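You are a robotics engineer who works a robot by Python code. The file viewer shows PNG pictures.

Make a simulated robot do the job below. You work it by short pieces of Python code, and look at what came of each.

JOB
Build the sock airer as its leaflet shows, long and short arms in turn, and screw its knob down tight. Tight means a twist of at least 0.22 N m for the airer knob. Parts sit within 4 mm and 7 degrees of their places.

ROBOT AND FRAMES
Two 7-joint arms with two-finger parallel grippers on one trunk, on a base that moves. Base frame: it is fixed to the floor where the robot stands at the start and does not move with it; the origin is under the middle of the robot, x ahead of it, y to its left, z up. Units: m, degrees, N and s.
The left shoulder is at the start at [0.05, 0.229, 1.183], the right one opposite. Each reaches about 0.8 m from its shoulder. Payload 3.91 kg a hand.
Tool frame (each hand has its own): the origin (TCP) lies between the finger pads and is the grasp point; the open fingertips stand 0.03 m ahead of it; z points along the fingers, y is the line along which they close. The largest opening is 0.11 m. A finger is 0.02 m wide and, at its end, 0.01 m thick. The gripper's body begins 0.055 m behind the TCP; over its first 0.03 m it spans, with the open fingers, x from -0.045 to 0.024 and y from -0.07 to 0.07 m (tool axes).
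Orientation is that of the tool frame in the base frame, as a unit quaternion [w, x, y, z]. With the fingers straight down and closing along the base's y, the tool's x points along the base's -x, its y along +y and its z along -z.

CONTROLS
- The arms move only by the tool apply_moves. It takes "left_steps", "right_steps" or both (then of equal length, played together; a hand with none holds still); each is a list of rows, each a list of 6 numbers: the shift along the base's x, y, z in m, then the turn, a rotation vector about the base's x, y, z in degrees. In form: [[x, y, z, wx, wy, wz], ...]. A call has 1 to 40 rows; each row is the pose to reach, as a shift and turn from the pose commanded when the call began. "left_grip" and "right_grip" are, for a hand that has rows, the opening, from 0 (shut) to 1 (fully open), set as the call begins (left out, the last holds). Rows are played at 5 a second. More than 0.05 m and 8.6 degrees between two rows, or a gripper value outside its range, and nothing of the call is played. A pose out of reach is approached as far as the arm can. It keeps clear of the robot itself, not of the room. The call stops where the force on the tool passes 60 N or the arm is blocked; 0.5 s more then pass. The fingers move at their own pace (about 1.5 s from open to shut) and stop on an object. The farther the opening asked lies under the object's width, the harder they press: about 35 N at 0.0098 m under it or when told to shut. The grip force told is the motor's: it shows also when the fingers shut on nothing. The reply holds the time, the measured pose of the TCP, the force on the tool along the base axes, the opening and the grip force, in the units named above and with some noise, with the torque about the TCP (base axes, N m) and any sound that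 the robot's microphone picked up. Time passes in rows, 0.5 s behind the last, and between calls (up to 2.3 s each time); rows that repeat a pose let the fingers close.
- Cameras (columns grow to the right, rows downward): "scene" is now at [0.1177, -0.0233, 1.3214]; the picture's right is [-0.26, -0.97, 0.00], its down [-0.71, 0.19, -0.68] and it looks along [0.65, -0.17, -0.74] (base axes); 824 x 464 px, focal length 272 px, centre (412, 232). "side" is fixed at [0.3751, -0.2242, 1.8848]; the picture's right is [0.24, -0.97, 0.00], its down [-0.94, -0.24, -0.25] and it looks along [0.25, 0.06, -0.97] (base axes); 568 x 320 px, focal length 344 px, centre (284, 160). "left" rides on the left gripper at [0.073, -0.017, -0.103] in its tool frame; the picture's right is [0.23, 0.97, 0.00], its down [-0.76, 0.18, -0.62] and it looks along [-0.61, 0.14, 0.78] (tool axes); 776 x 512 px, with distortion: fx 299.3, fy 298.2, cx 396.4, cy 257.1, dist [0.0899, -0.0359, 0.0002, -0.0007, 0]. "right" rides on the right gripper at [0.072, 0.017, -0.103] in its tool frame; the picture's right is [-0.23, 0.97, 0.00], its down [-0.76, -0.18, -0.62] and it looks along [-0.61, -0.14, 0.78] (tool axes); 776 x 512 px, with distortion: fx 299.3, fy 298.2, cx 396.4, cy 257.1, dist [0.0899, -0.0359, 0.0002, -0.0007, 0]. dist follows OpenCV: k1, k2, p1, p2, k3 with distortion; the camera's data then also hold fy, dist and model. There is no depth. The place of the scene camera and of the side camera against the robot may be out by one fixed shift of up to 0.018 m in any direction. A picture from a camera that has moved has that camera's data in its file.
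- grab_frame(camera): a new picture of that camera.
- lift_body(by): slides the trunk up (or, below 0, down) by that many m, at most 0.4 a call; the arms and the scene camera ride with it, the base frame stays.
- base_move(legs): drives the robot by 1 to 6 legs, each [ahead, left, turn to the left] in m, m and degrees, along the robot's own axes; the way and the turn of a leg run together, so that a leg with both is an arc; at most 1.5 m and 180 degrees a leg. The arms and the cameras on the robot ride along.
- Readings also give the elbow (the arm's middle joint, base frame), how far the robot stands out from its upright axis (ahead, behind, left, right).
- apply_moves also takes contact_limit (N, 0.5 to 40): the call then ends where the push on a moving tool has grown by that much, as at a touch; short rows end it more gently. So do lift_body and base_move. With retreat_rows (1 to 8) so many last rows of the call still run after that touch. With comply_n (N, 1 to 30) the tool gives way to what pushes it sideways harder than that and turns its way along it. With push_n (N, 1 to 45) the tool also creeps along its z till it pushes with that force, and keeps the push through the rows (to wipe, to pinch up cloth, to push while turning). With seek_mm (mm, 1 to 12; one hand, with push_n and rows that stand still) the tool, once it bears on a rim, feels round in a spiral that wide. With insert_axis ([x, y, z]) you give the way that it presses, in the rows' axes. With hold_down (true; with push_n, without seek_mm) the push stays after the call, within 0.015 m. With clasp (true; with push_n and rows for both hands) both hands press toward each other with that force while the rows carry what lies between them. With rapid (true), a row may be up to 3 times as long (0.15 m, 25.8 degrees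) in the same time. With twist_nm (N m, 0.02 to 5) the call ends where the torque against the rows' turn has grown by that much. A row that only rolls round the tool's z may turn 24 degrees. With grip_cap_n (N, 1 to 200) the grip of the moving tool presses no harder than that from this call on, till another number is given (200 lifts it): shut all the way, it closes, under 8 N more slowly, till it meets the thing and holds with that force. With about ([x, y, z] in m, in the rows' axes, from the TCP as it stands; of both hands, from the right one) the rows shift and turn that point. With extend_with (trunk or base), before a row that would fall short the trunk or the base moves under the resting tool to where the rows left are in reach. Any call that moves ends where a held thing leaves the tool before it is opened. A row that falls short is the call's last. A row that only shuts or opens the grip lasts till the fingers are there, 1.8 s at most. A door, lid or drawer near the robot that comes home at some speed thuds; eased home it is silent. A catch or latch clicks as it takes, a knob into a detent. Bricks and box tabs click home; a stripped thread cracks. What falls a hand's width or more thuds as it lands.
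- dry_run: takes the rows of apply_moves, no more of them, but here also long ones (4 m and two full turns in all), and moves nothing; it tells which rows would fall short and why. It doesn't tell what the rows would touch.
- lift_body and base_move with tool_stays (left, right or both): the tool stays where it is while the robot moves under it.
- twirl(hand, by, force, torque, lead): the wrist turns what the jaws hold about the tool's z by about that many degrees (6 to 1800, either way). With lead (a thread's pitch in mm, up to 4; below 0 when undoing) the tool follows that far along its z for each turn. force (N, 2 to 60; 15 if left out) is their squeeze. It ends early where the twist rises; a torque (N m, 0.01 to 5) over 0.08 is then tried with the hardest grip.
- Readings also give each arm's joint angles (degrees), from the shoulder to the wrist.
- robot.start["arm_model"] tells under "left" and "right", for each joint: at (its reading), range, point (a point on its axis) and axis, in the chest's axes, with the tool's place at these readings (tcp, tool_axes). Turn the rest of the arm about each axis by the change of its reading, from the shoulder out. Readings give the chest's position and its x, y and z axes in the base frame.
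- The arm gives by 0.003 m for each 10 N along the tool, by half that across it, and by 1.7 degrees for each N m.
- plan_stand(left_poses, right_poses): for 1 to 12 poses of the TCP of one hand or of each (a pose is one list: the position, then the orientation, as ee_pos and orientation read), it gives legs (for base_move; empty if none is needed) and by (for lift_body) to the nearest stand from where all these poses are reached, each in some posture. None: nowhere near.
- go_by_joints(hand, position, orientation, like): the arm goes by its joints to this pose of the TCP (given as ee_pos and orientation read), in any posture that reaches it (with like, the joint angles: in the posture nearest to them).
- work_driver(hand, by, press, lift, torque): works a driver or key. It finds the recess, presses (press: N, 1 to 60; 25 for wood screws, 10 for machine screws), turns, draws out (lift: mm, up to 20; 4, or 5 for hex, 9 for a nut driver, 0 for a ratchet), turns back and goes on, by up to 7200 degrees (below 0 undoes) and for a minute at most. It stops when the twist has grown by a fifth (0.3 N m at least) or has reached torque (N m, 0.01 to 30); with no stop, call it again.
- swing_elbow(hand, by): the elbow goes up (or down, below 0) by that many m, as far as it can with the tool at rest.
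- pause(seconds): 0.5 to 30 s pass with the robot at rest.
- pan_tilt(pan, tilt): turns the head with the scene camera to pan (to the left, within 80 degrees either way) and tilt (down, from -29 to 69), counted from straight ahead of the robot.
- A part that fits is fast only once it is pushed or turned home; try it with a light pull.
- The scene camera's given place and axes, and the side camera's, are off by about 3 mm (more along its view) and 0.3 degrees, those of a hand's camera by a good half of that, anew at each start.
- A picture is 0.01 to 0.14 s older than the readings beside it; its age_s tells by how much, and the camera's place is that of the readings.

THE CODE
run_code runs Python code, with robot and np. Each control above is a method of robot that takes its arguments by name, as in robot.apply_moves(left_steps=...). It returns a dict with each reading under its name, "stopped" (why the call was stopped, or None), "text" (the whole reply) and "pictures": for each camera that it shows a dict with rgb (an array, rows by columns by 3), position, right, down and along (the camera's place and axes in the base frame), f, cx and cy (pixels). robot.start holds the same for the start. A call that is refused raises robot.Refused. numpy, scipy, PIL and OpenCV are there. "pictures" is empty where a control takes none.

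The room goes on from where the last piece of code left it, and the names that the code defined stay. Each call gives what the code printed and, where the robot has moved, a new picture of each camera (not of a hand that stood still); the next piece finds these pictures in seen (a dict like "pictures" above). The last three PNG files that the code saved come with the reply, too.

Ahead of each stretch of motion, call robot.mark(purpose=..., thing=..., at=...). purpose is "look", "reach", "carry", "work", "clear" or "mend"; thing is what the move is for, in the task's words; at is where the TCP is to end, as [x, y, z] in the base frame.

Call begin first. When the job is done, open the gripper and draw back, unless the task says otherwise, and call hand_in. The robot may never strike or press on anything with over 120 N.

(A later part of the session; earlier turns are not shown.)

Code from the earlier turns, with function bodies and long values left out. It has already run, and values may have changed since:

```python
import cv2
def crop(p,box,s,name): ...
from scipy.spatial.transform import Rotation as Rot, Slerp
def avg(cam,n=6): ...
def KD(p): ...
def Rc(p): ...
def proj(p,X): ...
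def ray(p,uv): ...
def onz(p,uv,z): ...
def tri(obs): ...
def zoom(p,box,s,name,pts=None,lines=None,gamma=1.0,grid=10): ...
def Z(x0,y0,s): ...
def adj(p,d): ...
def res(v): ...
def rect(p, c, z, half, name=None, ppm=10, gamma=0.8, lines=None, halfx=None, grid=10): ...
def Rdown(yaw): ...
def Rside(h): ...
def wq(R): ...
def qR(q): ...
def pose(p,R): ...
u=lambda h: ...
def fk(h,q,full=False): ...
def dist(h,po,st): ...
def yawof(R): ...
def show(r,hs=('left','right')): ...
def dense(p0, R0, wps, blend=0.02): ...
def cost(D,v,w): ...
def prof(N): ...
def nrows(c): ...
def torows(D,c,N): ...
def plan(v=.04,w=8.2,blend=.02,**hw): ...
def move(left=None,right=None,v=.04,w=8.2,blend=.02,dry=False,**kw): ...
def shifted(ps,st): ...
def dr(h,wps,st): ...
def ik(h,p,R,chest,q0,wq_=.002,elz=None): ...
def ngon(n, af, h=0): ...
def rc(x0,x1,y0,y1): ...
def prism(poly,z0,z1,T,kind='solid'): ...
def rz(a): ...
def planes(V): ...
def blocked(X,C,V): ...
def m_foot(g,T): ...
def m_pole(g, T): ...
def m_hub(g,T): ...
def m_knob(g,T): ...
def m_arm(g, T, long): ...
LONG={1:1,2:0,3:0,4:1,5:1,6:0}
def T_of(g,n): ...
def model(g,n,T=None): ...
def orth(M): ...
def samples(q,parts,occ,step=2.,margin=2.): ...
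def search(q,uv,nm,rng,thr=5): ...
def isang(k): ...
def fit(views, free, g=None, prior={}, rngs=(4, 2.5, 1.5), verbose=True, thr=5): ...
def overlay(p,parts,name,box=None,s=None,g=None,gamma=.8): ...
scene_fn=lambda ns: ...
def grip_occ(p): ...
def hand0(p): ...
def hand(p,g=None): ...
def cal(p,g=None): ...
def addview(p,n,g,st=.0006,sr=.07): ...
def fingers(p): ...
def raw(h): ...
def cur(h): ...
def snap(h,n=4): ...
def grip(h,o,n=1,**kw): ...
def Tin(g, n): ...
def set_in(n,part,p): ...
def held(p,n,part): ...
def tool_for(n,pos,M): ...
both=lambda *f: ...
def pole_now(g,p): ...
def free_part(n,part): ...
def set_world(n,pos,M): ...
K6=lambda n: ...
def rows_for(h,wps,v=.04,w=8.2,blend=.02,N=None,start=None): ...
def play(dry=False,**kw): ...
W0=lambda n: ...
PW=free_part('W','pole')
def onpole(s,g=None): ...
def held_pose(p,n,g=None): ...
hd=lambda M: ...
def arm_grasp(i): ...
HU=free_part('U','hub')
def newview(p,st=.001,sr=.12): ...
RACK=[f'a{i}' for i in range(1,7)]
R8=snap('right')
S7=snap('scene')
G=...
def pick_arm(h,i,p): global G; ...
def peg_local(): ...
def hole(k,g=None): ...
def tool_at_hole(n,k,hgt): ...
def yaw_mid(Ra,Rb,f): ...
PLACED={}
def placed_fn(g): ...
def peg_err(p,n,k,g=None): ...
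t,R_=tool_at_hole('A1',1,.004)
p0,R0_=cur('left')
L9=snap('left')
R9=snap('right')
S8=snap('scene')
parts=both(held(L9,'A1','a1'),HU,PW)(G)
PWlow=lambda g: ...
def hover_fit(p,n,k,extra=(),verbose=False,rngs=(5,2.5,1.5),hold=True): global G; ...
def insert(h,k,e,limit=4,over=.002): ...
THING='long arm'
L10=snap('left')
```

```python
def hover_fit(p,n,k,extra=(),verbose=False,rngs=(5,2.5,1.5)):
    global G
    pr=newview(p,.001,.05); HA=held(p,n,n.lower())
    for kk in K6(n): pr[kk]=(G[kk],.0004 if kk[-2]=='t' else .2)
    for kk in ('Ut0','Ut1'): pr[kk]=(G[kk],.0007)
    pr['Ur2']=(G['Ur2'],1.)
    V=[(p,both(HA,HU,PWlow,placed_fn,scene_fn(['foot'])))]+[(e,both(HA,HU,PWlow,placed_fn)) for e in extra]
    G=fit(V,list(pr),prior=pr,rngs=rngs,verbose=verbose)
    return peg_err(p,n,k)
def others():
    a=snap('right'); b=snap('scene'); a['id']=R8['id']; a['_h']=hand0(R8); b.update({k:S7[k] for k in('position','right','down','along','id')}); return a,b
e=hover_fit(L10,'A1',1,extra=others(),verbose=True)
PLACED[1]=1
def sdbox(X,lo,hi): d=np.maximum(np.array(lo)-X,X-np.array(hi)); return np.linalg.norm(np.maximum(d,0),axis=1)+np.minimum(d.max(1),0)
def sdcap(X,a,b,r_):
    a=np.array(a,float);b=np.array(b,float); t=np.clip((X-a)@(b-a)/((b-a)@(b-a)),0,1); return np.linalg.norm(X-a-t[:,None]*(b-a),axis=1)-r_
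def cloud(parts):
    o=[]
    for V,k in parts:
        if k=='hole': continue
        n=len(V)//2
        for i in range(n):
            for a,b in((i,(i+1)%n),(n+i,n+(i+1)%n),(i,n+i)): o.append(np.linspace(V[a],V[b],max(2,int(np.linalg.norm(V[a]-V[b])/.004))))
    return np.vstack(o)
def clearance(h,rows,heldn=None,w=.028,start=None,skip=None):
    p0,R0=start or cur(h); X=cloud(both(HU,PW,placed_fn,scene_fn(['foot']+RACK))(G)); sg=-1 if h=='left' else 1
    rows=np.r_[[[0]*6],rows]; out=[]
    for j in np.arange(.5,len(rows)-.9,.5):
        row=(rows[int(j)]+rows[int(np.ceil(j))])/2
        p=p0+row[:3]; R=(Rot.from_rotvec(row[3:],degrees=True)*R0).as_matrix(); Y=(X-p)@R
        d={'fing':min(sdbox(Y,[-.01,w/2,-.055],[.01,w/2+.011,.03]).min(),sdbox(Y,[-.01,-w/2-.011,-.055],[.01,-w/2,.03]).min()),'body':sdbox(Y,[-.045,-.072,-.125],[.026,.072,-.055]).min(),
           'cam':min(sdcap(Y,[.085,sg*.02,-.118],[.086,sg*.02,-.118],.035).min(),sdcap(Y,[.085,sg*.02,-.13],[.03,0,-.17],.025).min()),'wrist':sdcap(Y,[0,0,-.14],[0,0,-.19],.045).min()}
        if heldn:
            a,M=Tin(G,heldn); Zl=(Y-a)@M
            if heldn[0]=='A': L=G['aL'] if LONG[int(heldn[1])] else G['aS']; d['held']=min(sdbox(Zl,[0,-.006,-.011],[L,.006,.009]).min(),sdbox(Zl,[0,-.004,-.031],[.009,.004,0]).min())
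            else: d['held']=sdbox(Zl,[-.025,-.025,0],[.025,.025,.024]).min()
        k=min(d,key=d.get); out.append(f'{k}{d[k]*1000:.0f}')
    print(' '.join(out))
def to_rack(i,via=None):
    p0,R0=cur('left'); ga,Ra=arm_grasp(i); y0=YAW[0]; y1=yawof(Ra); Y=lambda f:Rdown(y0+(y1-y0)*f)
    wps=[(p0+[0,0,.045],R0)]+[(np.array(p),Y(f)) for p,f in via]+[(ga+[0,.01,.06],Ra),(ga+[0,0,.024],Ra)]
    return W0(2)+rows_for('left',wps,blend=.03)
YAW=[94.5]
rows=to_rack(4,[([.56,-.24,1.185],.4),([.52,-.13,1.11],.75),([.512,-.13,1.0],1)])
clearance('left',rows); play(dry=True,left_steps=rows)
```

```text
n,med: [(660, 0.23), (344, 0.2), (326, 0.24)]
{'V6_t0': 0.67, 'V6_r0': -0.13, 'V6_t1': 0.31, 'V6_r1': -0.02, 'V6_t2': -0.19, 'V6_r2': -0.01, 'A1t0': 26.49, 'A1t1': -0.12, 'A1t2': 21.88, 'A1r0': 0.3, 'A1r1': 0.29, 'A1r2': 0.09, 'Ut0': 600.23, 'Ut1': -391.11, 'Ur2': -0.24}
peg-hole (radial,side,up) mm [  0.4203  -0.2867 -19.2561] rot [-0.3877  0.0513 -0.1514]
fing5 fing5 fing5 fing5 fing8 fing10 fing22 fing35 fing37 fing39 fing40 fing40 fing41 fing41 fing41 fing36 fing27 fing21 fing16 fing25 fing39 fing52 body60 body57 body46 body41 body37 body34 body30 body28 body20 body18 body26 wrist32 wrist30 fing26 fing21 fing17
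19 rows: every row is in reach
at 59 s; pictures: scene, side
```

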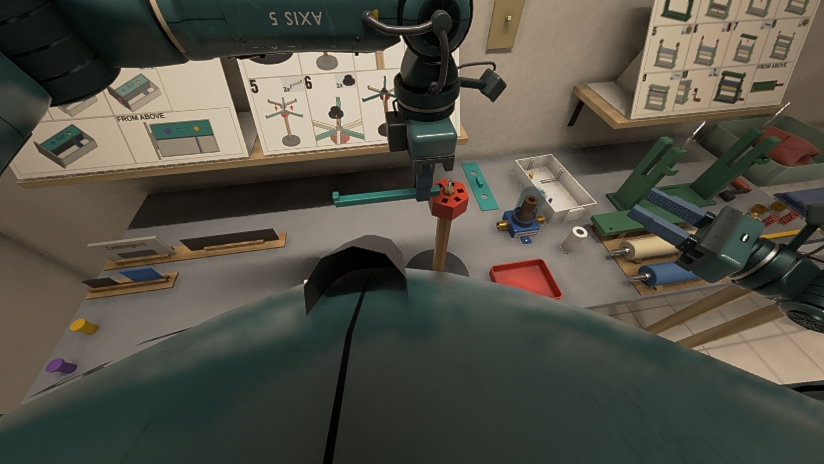

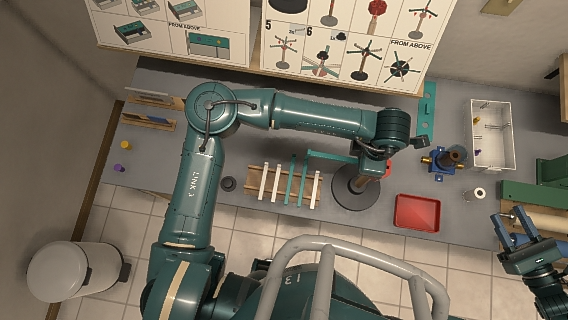

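```python
def to_rack(i,via):
    p0,R0=cur('left'); ga,Ra=arm_grasp(i); y0=YAW[0]; y1=yawof(Ra); Y=lambda f:Rdown(y0+(y1-y0)*f)
    wps=[(p0+[0,0,.05],R0)]+[(np.array(p),Y(f)) for p,f in via]+[(ga+[0,.01,.055],Ra),(ga+[0,0,.024],Ra)]
    return rows_for('left',wps,blend=.03)
rows=to_rack(4,[([.55,-.23,1.195],.45),([.515,-.115,1.11],.8),([.508,-.115,.985],1)])
clearance('left',rows)
robot.mark(purpose="clear", thing="long arm", at=list(raw('left')[0])); r=grip('left',.25)
robot.mark(purpose="reach", thing="long arm", at=list(arm_grasp(4)[0]))
r=play(left_steps=rows)
L11=snap('left'); Ra_,Sa_=others()
overlay(L11,scene_fn(RACK)(G),'a.png'); overlay(Ra_,both(HU,PW,placed_fn)(G),'b.png',box=(30,70,240,200))
```

```text
fing8 fing10 fing22 fing37 fing41 fing45 fing46 fing47 fing48 fing49 fing50 fing47 fing43 fing41 fing33 fing30 fing35 fing47 fing60 body70 body65 body64 body55 body52 body50 body48 body45 body43 body30 body25 body30 wrist35 wrist31 fing26 fing21 fing17
t 59.2 stopped None {'left_mean force': [0.26, -0.15, 0.4], 'right_mean force': [-0.42, 0.17, -0.14], "left joints allow a turn about the tool's z of": [170.0, -210.0]} chest [0.1996, -0.3025, 1.2776]
  left [0.597, -0.3484, 1.1358] yaw 94.4 z [-0.006   0.0083 -0.9999] F [-0.8, -0.1, -1.2] T [0.02, 0.01, 0.0] w 0.0278 g 0.0 q [100.3, 7.4, -93.1, 93.1, -79.6, 88.3, -0.4] el [0.5539, -0.049, 1.3347]
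t 63.2 stopped None {"left joints allow a turn about the tool's z of": [100.0, -300.0]} chest [0.1996, -0.3024, 1.2776]
  left [0.515, -0.1947, 0.9071] yaw 4.8 z [-0.0001  0.002  -1.    ] F [-0.4, -0.5, -1.7] T [-0.03, 0.01, 0.04] w 0.0278 g 0.0 q [68.2, 36.3, -103.6, 119.0, -119.0, 76.6, -86.9] el [0.4901, 0.096, 1.1779]
at 63 s; pictures: scene, left, side, a.png, b.png
```

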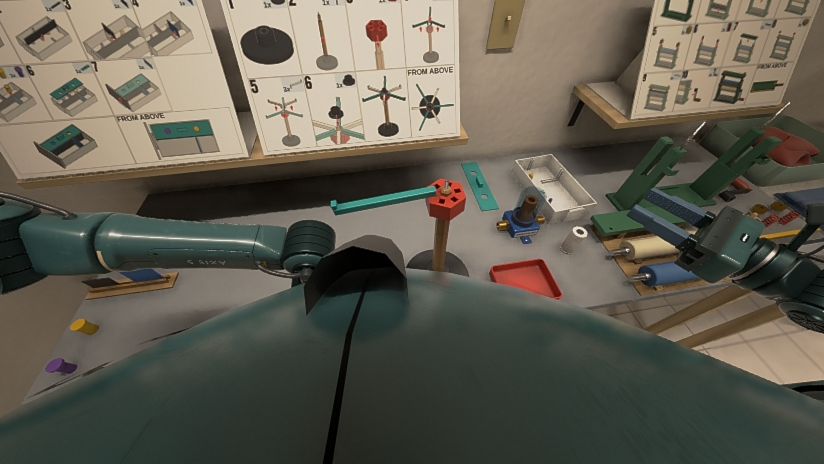

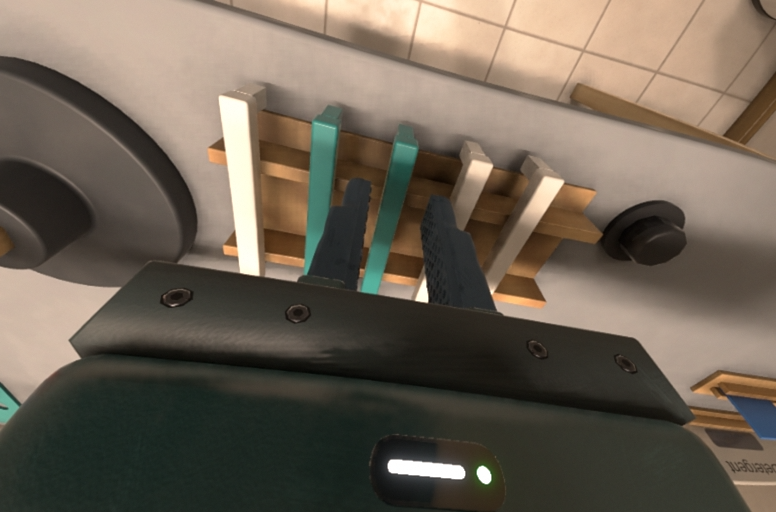

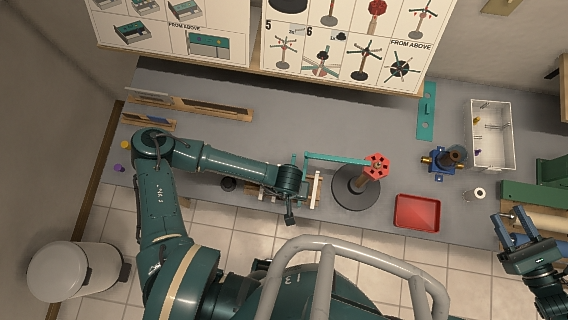

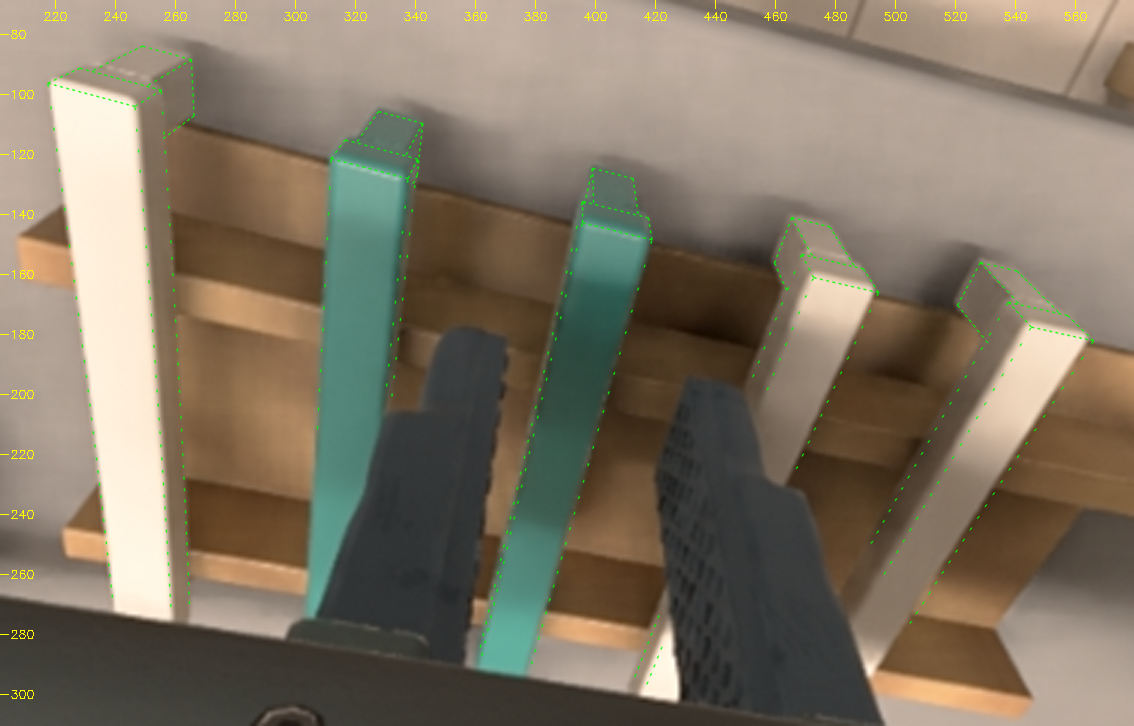

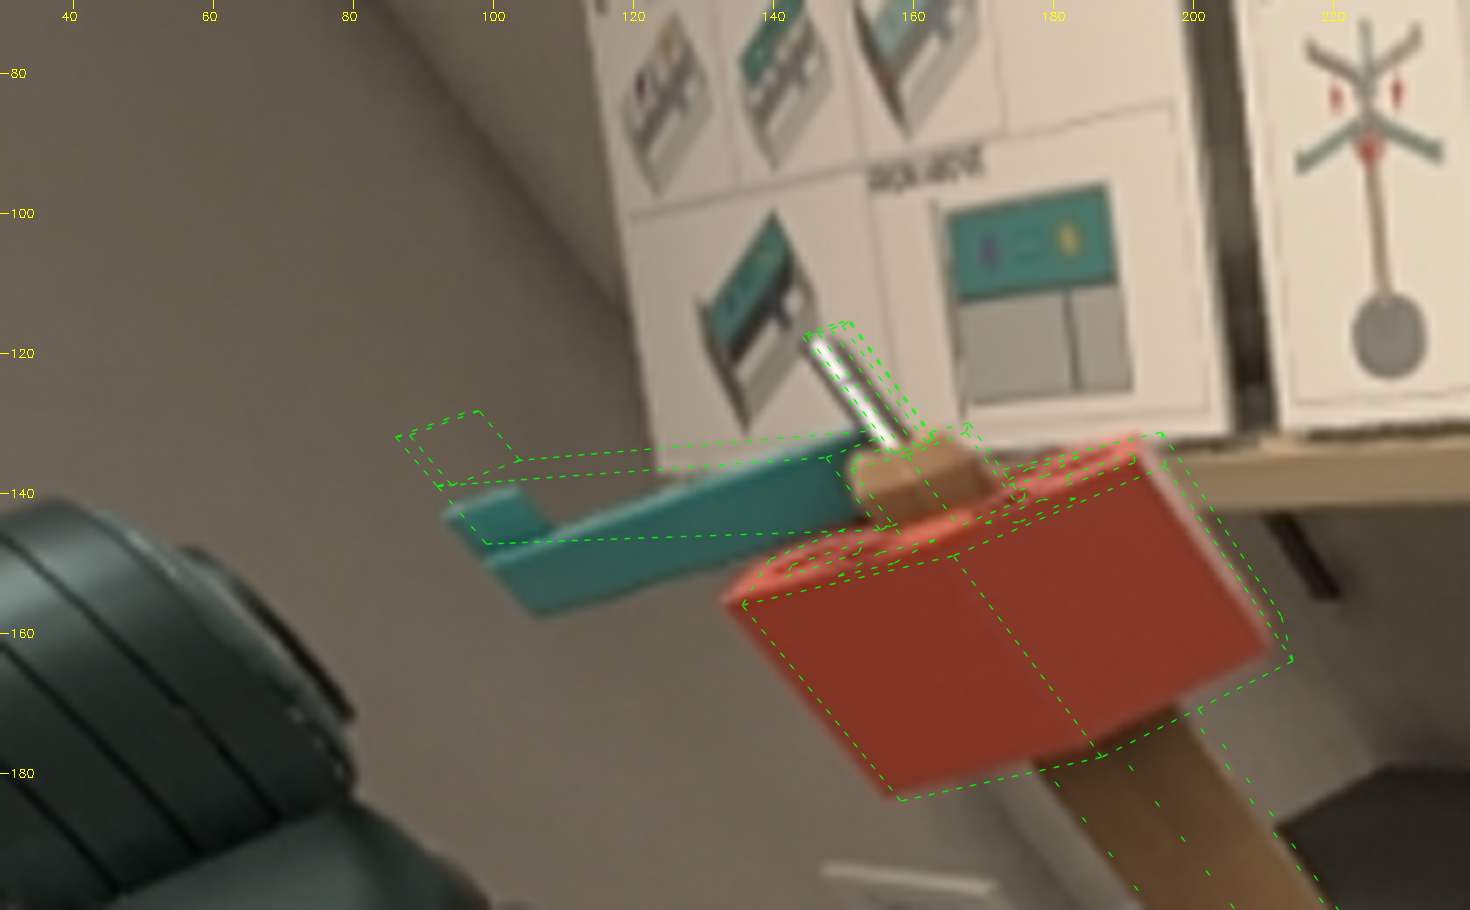

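```python
def placed_T(g,i):
    k=PLACED[i]; a,M=Tin(g,'U'); M=M@rz(60*k); piv=a+M@[g['hAF']/2,0,g['hH']+g.get(f'd{i}z',0)]
    M2=M@rz(g.get(f'e{i}h',0))@cv2.Rodrigues(np.radians([0,g.get(f'd{i}h',0.),0]))[0]
    return piv+M2@[g['hR']-g['gA']/2-g['g0']-g['hAF']/2,0,g['aH']],M2
def placed_fn(g): return [x for i in PLACED for x in model(g,f'a{i}',placed_T(g,i))]
def pole_T(g):
    b=np.array([g['fx'],g['fy'],g['zt']+g['fz2']-.021]); a,M=Tin(g,'U'); z=(a-b)/np.linalg.norm(a-b); x=rz(g['fh'])[:,0]; x=x-z*(x@z); x/=np.linalg.norm(x)
    return a-z*g['pL'],np.c_[x,np.cross(z,x),z]
PW=lambda g:model(g,'pole',pole_T(g))
def airer_fit(rngs=(6,4,2.5,1.5),pics=True):
    global G
    a,b=others(); d=snap('side'); d['id']='D0'; fn=both(HU,PWlow,placed_fn)
    for i in PLACED: G.setdefault(f'd{i}h',4.); G.setdefault(f'e{i}h',0.)
    fr=['Ut0','Ut1','Ut2','Ur0','Ur1','Ur2']+[f'{c}{i}h' for i in PLACED for c in 'de']
    G=fit([(a,fn),(b,fn),(d,both(fn,scene_fn(['foot'])))],fr,prior={'Ut2':(1.0717,.0003)},rngs=rngs)
    if pics: overlay(a,fn(G),'b.png',box=(0,70,320,260)); overlay(b,fn(G),'c.png',box=(310,120,560,290))
    return a,b,d
G['Ut1']+=.003; G['Ur0']=-1.
_=airer_fit()
```

```text
n,med: [(349, 0.23), (347, 0.16), (277, 0.21)]
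{'Ut0': 599.8, 'Ut1': -386.82, 'Ut2': 1072.18, 'Ur0': -2.04, 'Ur1': -0.19, 'Ur2': -0.32, 'd1h': 3.82, 'e1h': 0.15}
at 63 s; pictures: b.png, c.png
```

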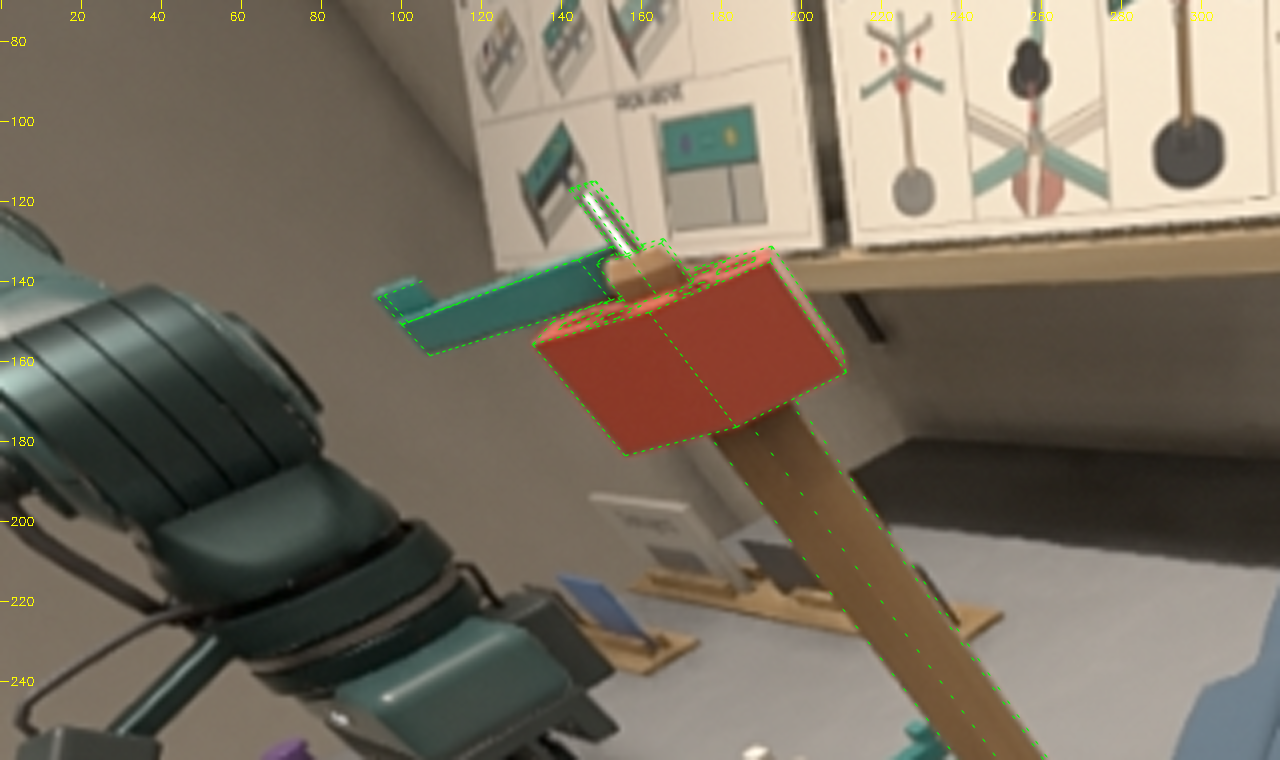

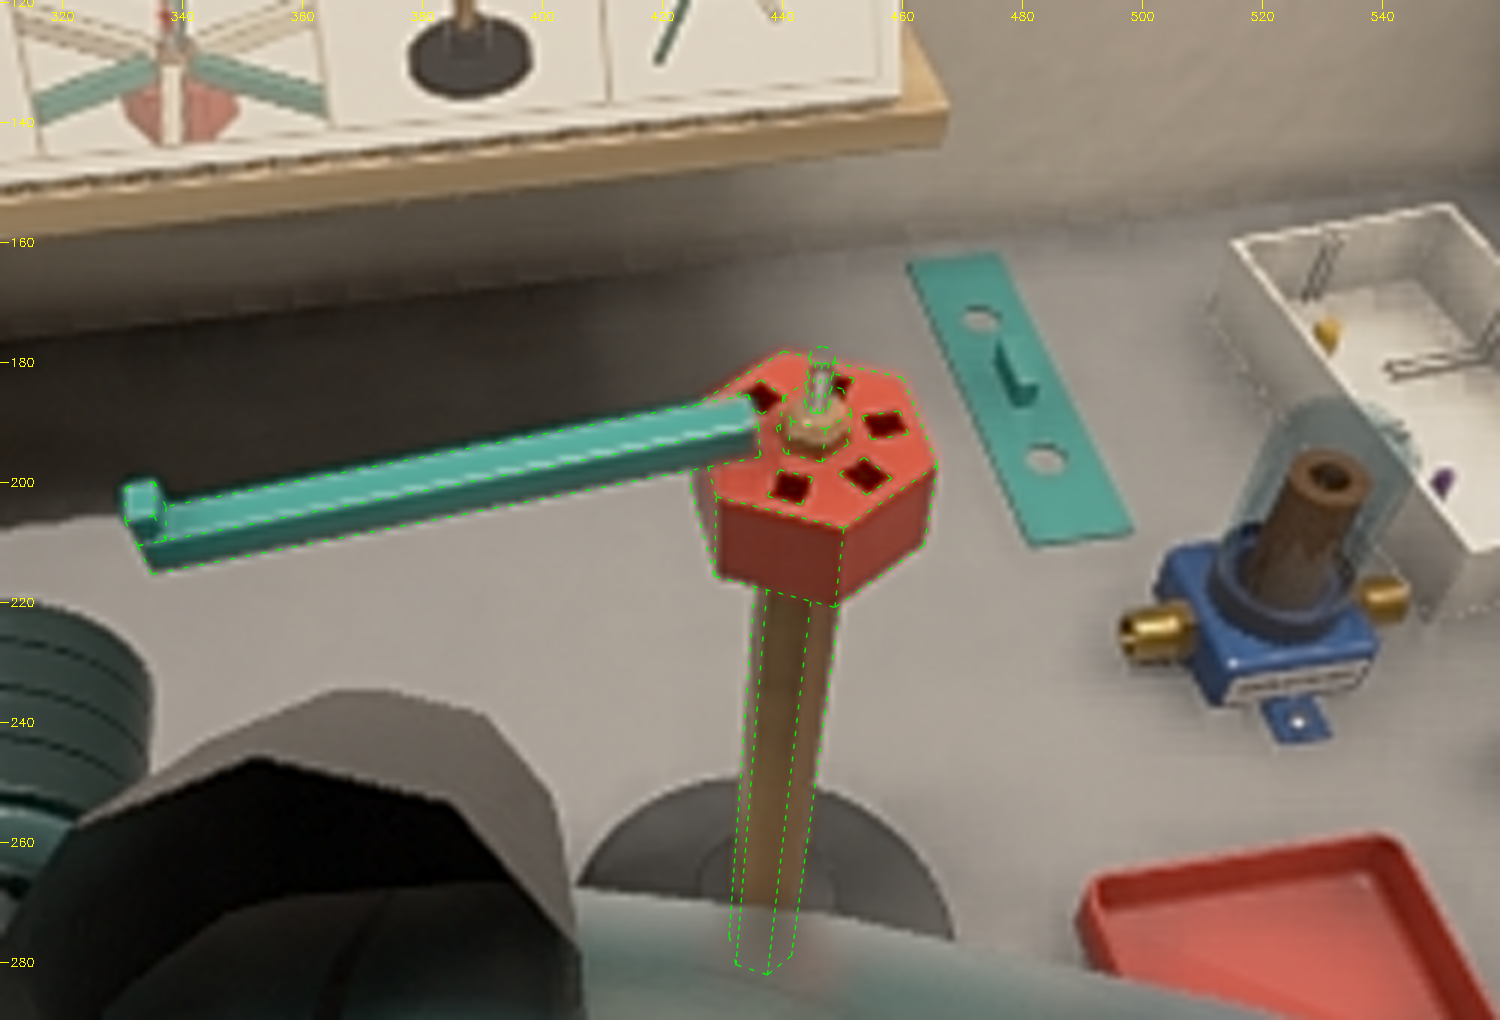

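```python
L12=pick_arm('left',4,L11)
def to_hole(n,k,yaw_end,via,hgt=.0045):
    t,R_=tool_at_hole(n,k,hgt); p0,R0=cur('left'); y0=yawof(R0); Y=lambda f:Rdown(y0+(yaw_end-y0)*f)
    wps=[(p0+[0,0,.055],R0)]+[(np.array(p),Y(f)) for p,f in via]+[(t+[0,0,.045],R_),(t,R_)]
    YAW[0]=yaw_end; return rows_for('left',wps,blend=.03),t
rows,t=to_hole('A4',5,-25.7,[([.515,-.115,1.0],0),([.53,-.125,1.14],0),([.565,-.22,1.205],.3)])
clearance('left',rows,'A4',w=.011); play(dry=True,left_steps=rows)
```

```text
n,med: [(568, 0.25)]
{'V7_t0': 0.33, 'V7_r0': -0.02, 'V7_t1': 0.39, 'V7_r1': 0.04, 'V7_t2': 1.31, 'V7_r2': 0.02}
t 64.6 stopped None {"left joints allow a turn about the tool's z of": [100.0, -300.0]} chest [0.1996, -0.3025, 1.2776]
  left [0.5194, -0.1951, 0.8829] yaw 4.2 z [ 0.  0. -1.] F [0.3, 0.6, 0.2] T [0.0, -0.01, 0.01] w 0.0278 g 0.0 q [65.8, 35.2, -105.0, 115.3, -121.4, 73.9, -88.3] el [0.4862, 0.0894, 1.166]
t 65.2 stopped None {'left_mean force': [-0.19, -0.33, 0.1], 'right_mean force': [0.08, -0.15, -0.24], "left joints allow a turn about the tool's z of": [100.0, -300.0]} chest [0.1996, -0.3025, 1.2776]
  left [0.5176, -0.1964, 0.8832] yaw 4.4 z [ 0.0061 -0.0018 -1.    ] F [0.4, 0.4, -0.4] T [-0.01, 0.0, 0.03] w 0.011 g 35.1 q [65.7, 35.2, -105.1, 115.7, -122.0, 73.9, -87.9] el [0.4899, 0.0912, 1.1655]
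n,med: [(71, 0.36)]
{'A4t0': 27.2, 'A4t1': -0.13, 'A4t2': 19.39, 'A4r0': 0.15, 'A4r1': 0.4, 'A4r2': 0.0}
fing15 fing16 wrist23 wrist24 body25 body16 body15 body18 body25 body34 body33 body32 body37 body50 body66 body83 fing72 fing62 fing53 held50 held54 held57 held54 held56 held54 held50 held47 held44 held42 held32 held21 held18 held10 held9 held7 held6
18 rows: every row is in reach
at 65 s; pictures: scene, left, side
```

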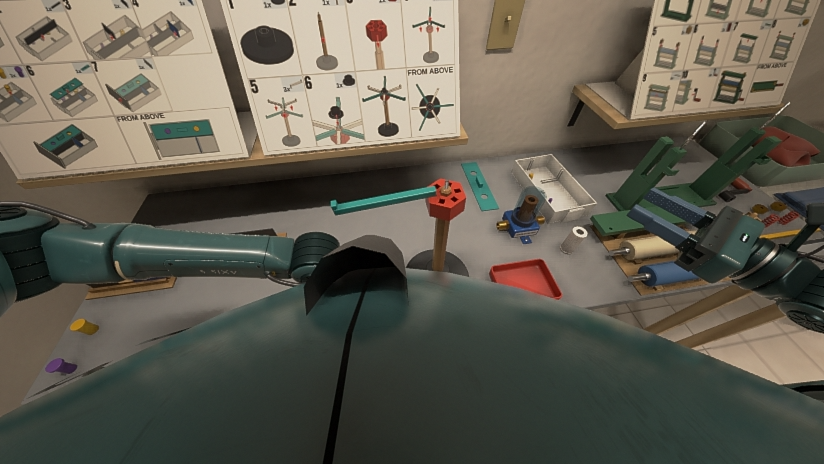

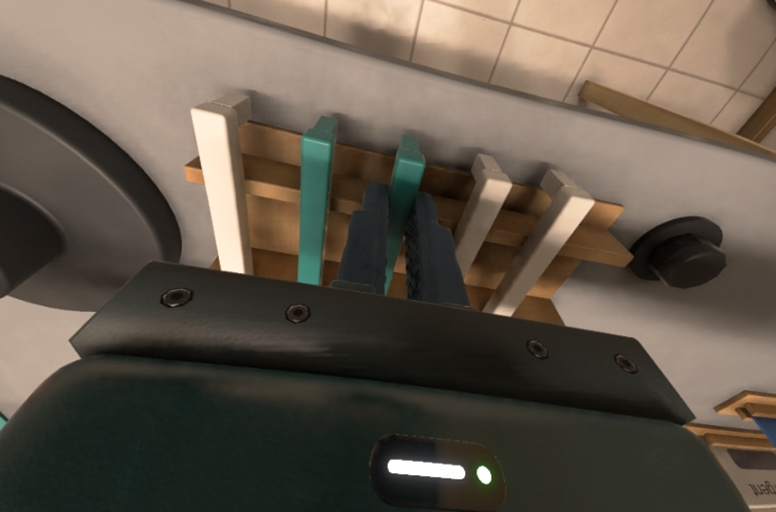

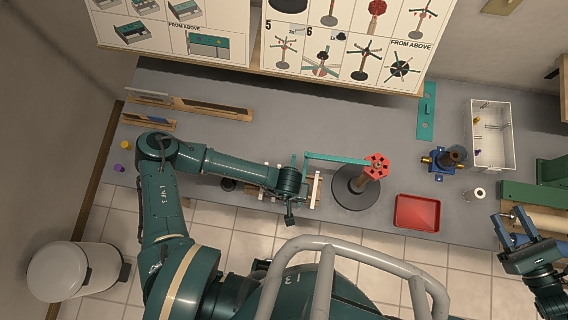

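```python
def to_hole(n,k,yaw_end,via,hgt=.005):
    t,R_=tool_at_hole(n,k,hgt); p0,R0=cur('left'); y0=yawof(R0); Y=lambda f:Rdown(y0+(yaw_end-y0)*f)
    wps=[(p0+[0,0,.05],R0)]+[(np.array(p),Y(f)) for p,f in via]+[(t+[0,0,.045],R_),(t,R_)]
    YAW[0]=yaw_end; return rows_for('left',wps,blend=.03),t
def inhand(q,i):
    global G
    pr=newview(q); G=fit([(q,scene_fn([a for a in RACK if a!=f'a{i}']+['foot','knob']))],list(pr),prior=pr,rngs=(5,2.5,1.5))
    n=f'A{i}'; set_in(n,f'a{i}',q); G[n+'t1']=0.
    G=fit([(q,held(q,n,f'a{i}'))],K6(n),prior={n+'t2':(G[n+'t2'],.0003),n+'r0':(0,.5),n+'r1':(0,.2)},rngs=(5,2.5,1.5))
inhand(L12,4)
rows,t=to_hole('A4',5,-25.7,[([.51,-.105,.97],0),([.53,-.115,1.14],0),([.565,-.22,1.205],.3)])
clearance('left',rows,'A4',w=.011)
robot.mark(purpose="carry", thing="long arm", at=list(t)); r=play(left_steps=rows)
def hover_fit(p,n,k,extra=(),verbose=True,rngs=(5,2.5,1.5)):
    global G
    pr=newview(p,.001,.05); HA=held(p,n,n.lower())
    for kk in K6(n): pr[kk]=(G[kk],.0004 if kk[-2]=='t' else .2)
    for kk in ('Ut0','Ut1'): pr[kk]=(G[kk],.0007)
    pr['Ur2']=(G['Ur2'],1.)
    V=[(p,both(HA,HU,PWlow,placed_fn,scene_fn(['foot'])))]+[(e,both(HA,HU,PWlow,placed_fn)) for e in extra]
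    G=fit(V,list(pr),prior=pr,rngs=rngs,verbose=verbose)
    overlay(p,both(HA,HU,placed_fn)(G),'a.png',box=(340,60,490,190),s=8)
    if extra: overlay(extra[0],both(HA,HU,placed_fn)(G),'b.png',box=(90,80,250,200),s=7)
    return peg_err(p,n,k)
L13=snap('left'); e=hover_fit(L13,'A4',5,others())
```

```text
n,med: [(762, 0.32)]
{'V8_t0': -0.1, 'V8_r0': -0.0, 'V8_t1': 1.07, 'V8_r1': 0.2, 'V8_t2': 0.52, 'V8_r2': 0.02}
n,med: [(70, 0.45)]
{'A4t0': 26.79, 'A4t1': 0.05, 'A4t2': 20.47, 'A4r0': 0.06, 'A4r1': 0.19, 'A4r2': 0.05}
fing16 fing17 wrist24 wrist24 held25 body22 body21 body33 body38 body46 body44 body42 body40 body44 body54 body68 body81 fing85 fing71 fing60 held53 held52 held54 held55 held53 held57 held53 held49 held46 held44 held42 held31 held21 held17 held10 held9 held7 held6
t 69.4 stopped None {"left joints allow a turn about the tool's z of": [40.0, -320.0]} chest [0.1996, -0.3026, 1.2778]
  left [0.6361, -0.4014, 1.1596] yaw -26.1 z [ 0.007  -0.0406 -0.9992] F [-0.4, 0.5, 0.0] T [0.02, 0.01, 0.01] w 0.011 g 34.7 q [97.1, -2.3, -85.8, 75.5, -84.1, 93.2, -127.6] el [0.5536, -0.1067, 1.3163]
n,med: [(680, 0.22), (518, 0.24), (415, 0.21)]
{'V9_t0': 0.27, 'V9_r0': 0.02, 'V9_t1': 0.35, 'V9_r1': 0.08, 'V9_t2': -0.09, 'V9_r2': -0.02, 'A4t0': 27.24, 'A4t1': -0.23, 'A4t2': 19.96, 'A4r0': 0.04, 'A4r1': 0.16, 'A4r2': 0.13, 'Ut0': 599.66, 'Ut1': -386.68, 'Ur2': -0.23}
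peg-hole (radial,side,up) mm [-1.2555 -0.0391  6.5624] rot [-0.1153  0.0388 -0.4217]
at 69 s; pictures: scene, left, side, a.png, b.png
```

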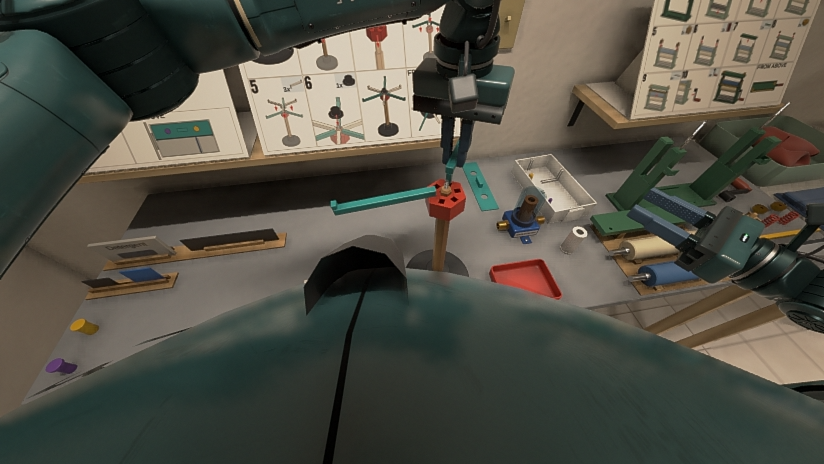

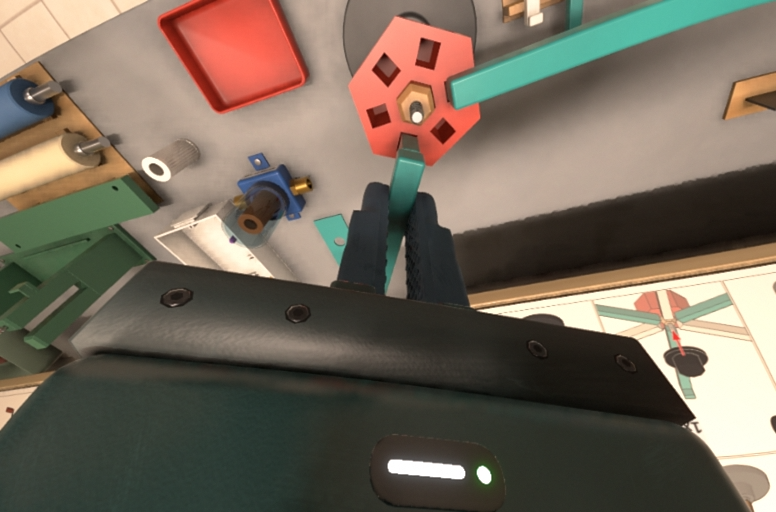

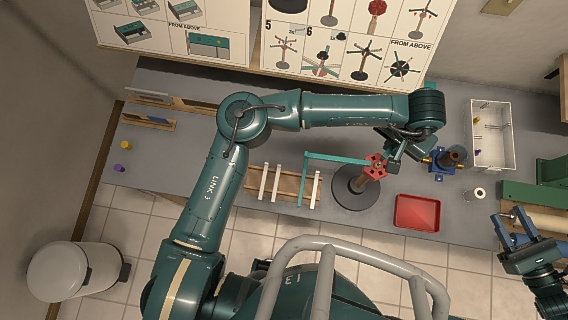

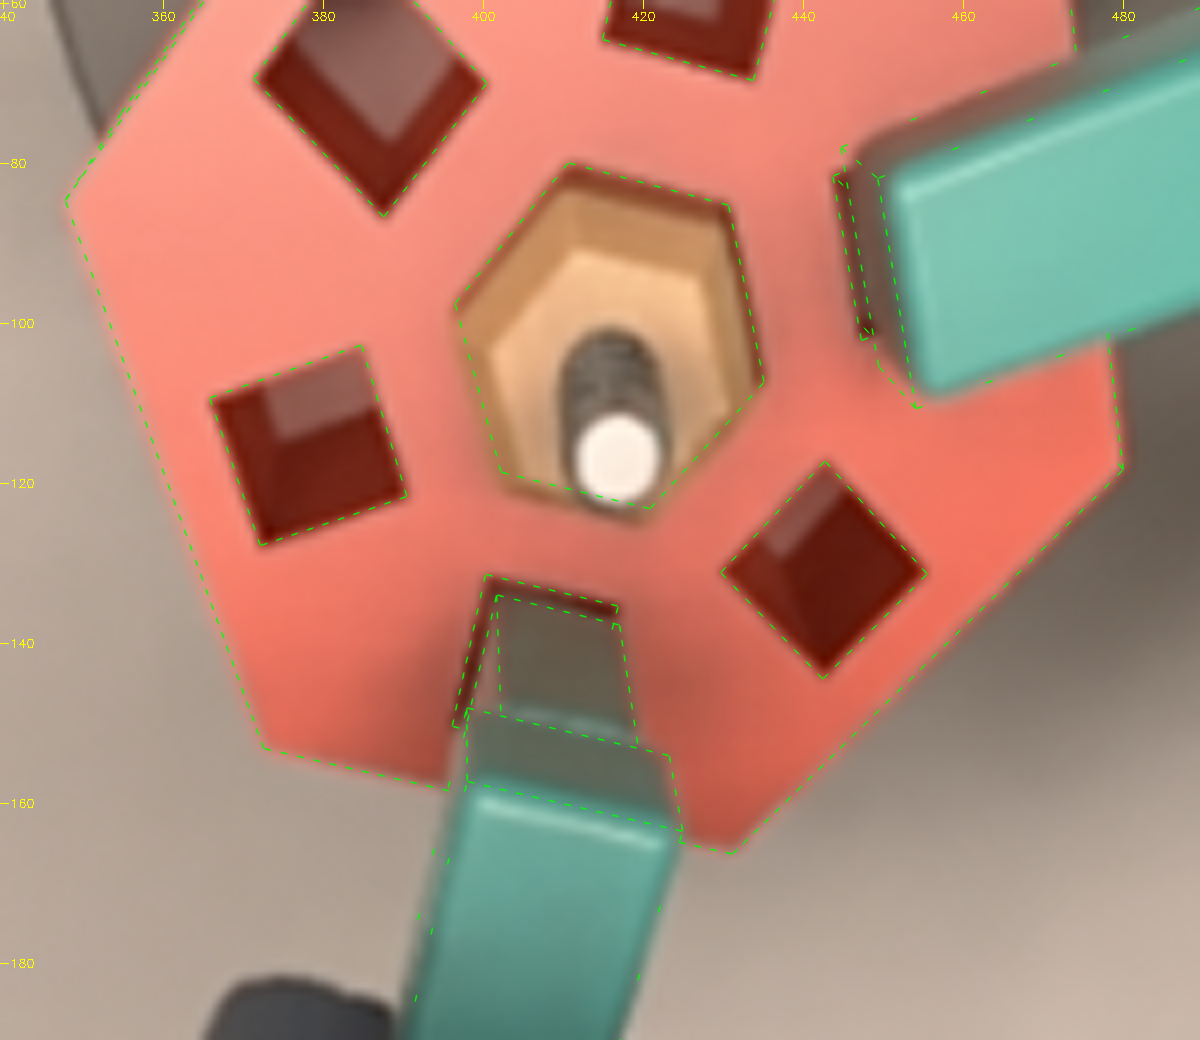

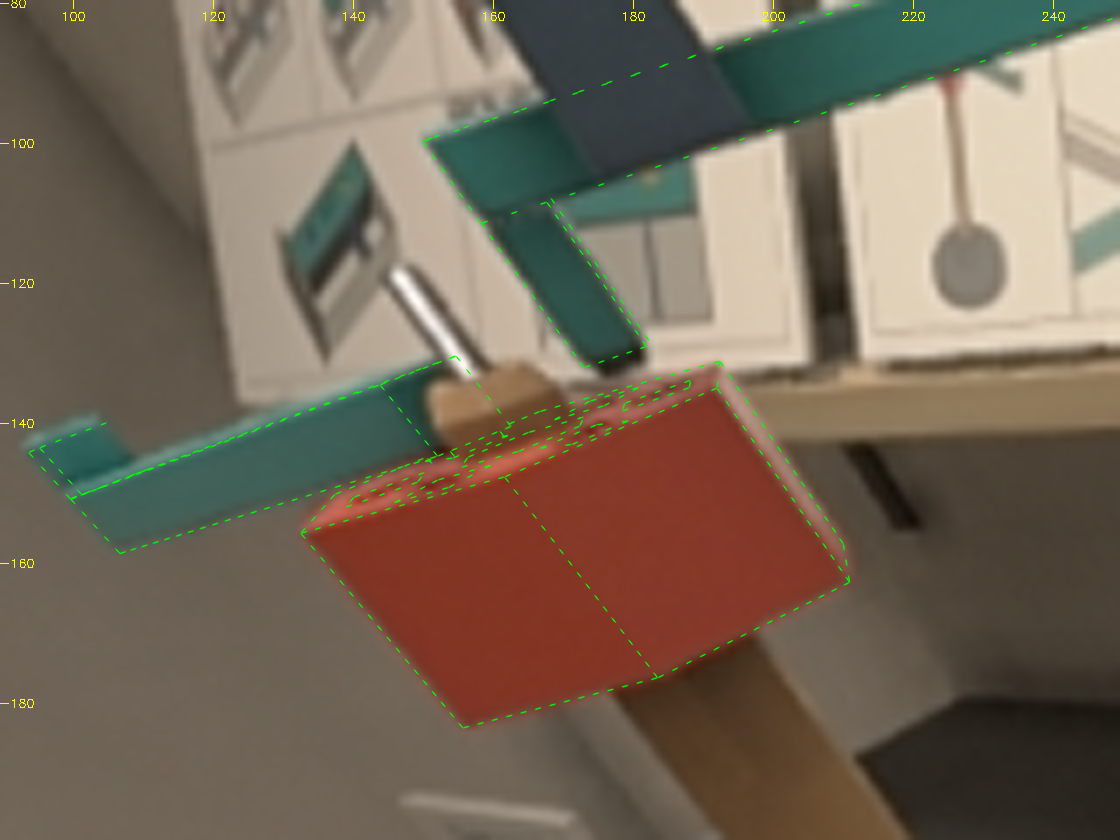

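```python
def insert(h,k,e,limit=5,over=.003):
    c,M=hole(k); d=-(M[:,0]*e[0]+M[:,1]*e[1]); H=e[2]; tot=H+G['gL']+over
    zs_=[H*.25,H*.7,H+.0015]+list(np.linspace(H+.0015,tot,6)[1:])
    p0=raw(h)[0]; robot.mark(purpose="carry", thing=THING, at=list(p0+d-M[:,2]*(tot-over)))
    r=show(robot.apply_moves(**{h+'_steps':[list(d-M[:,2]*z)+[0,0,0] for z in zs_]},contact_limit=limit),[h])
    dep=p0[2]-r[h+'_ee_pos'][2]-H; print('peg depth mm',dep*1000); return dep
dep=insert('left',5,e)
L14=snap('left'); e=hover_fit(L14,'A4',5,others())
```

```text
t 71.7 stopped stopped in row 8 (left hand): the force on the tool changed by as much as was asked; the commanded pose now lies on the row's line, as far along as the tool got {"left joints allow a turn about the tool's z of": [40.0, -300.0], 'stopped in row 8 (left hand)': "the force on the tool changed by as much as was asked; the commanded pose now lies on the row's line, as far along as the tool got"} chest [0.1994, -0.3024, 1.2777]
  left [0.6378, -0.4028, 1.1338] yaw -26.1 z [ 0.005  -0.0402 -0.9992] F [0.7, 0.3, 0.2] T [0.03, 0.04, -0.05] w 0.011 g 35.1 q [94.6, -2.5, -87.7, 75.4, -85.9, 90.9, -127.8] el [0.5574, -0.1043, 1.3031]
peg depth mm 19.2376472471239
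n,med: [(713, 0.36), (432, 0.4), (402, 0.26)]
{'V10_t0': 0.68, 'V10_r0': 0.02, 'V10_t1': 1.37, 'V10_r1': 0.02, 'V10_t2': 0.19, 'V10_r2': -0.12, 'A4t0': 26.96, 'A4t1': -0.11, 'A4t2': 20.33, 'A4r0': 0.04, 'A4r1': 0.35, 'A4r2': 0.15, 'Ut0': 600.7, 'Ut1': -386.87, 'Ur2': -0.73}
peg-hole (radial,side,up) mm [  0.3508   0.7145 -20.059 ] rot [-0.1119  0.2694 -0.0196]
at 72 s; pictures: scene, right, left, side, a.png, b.png
```

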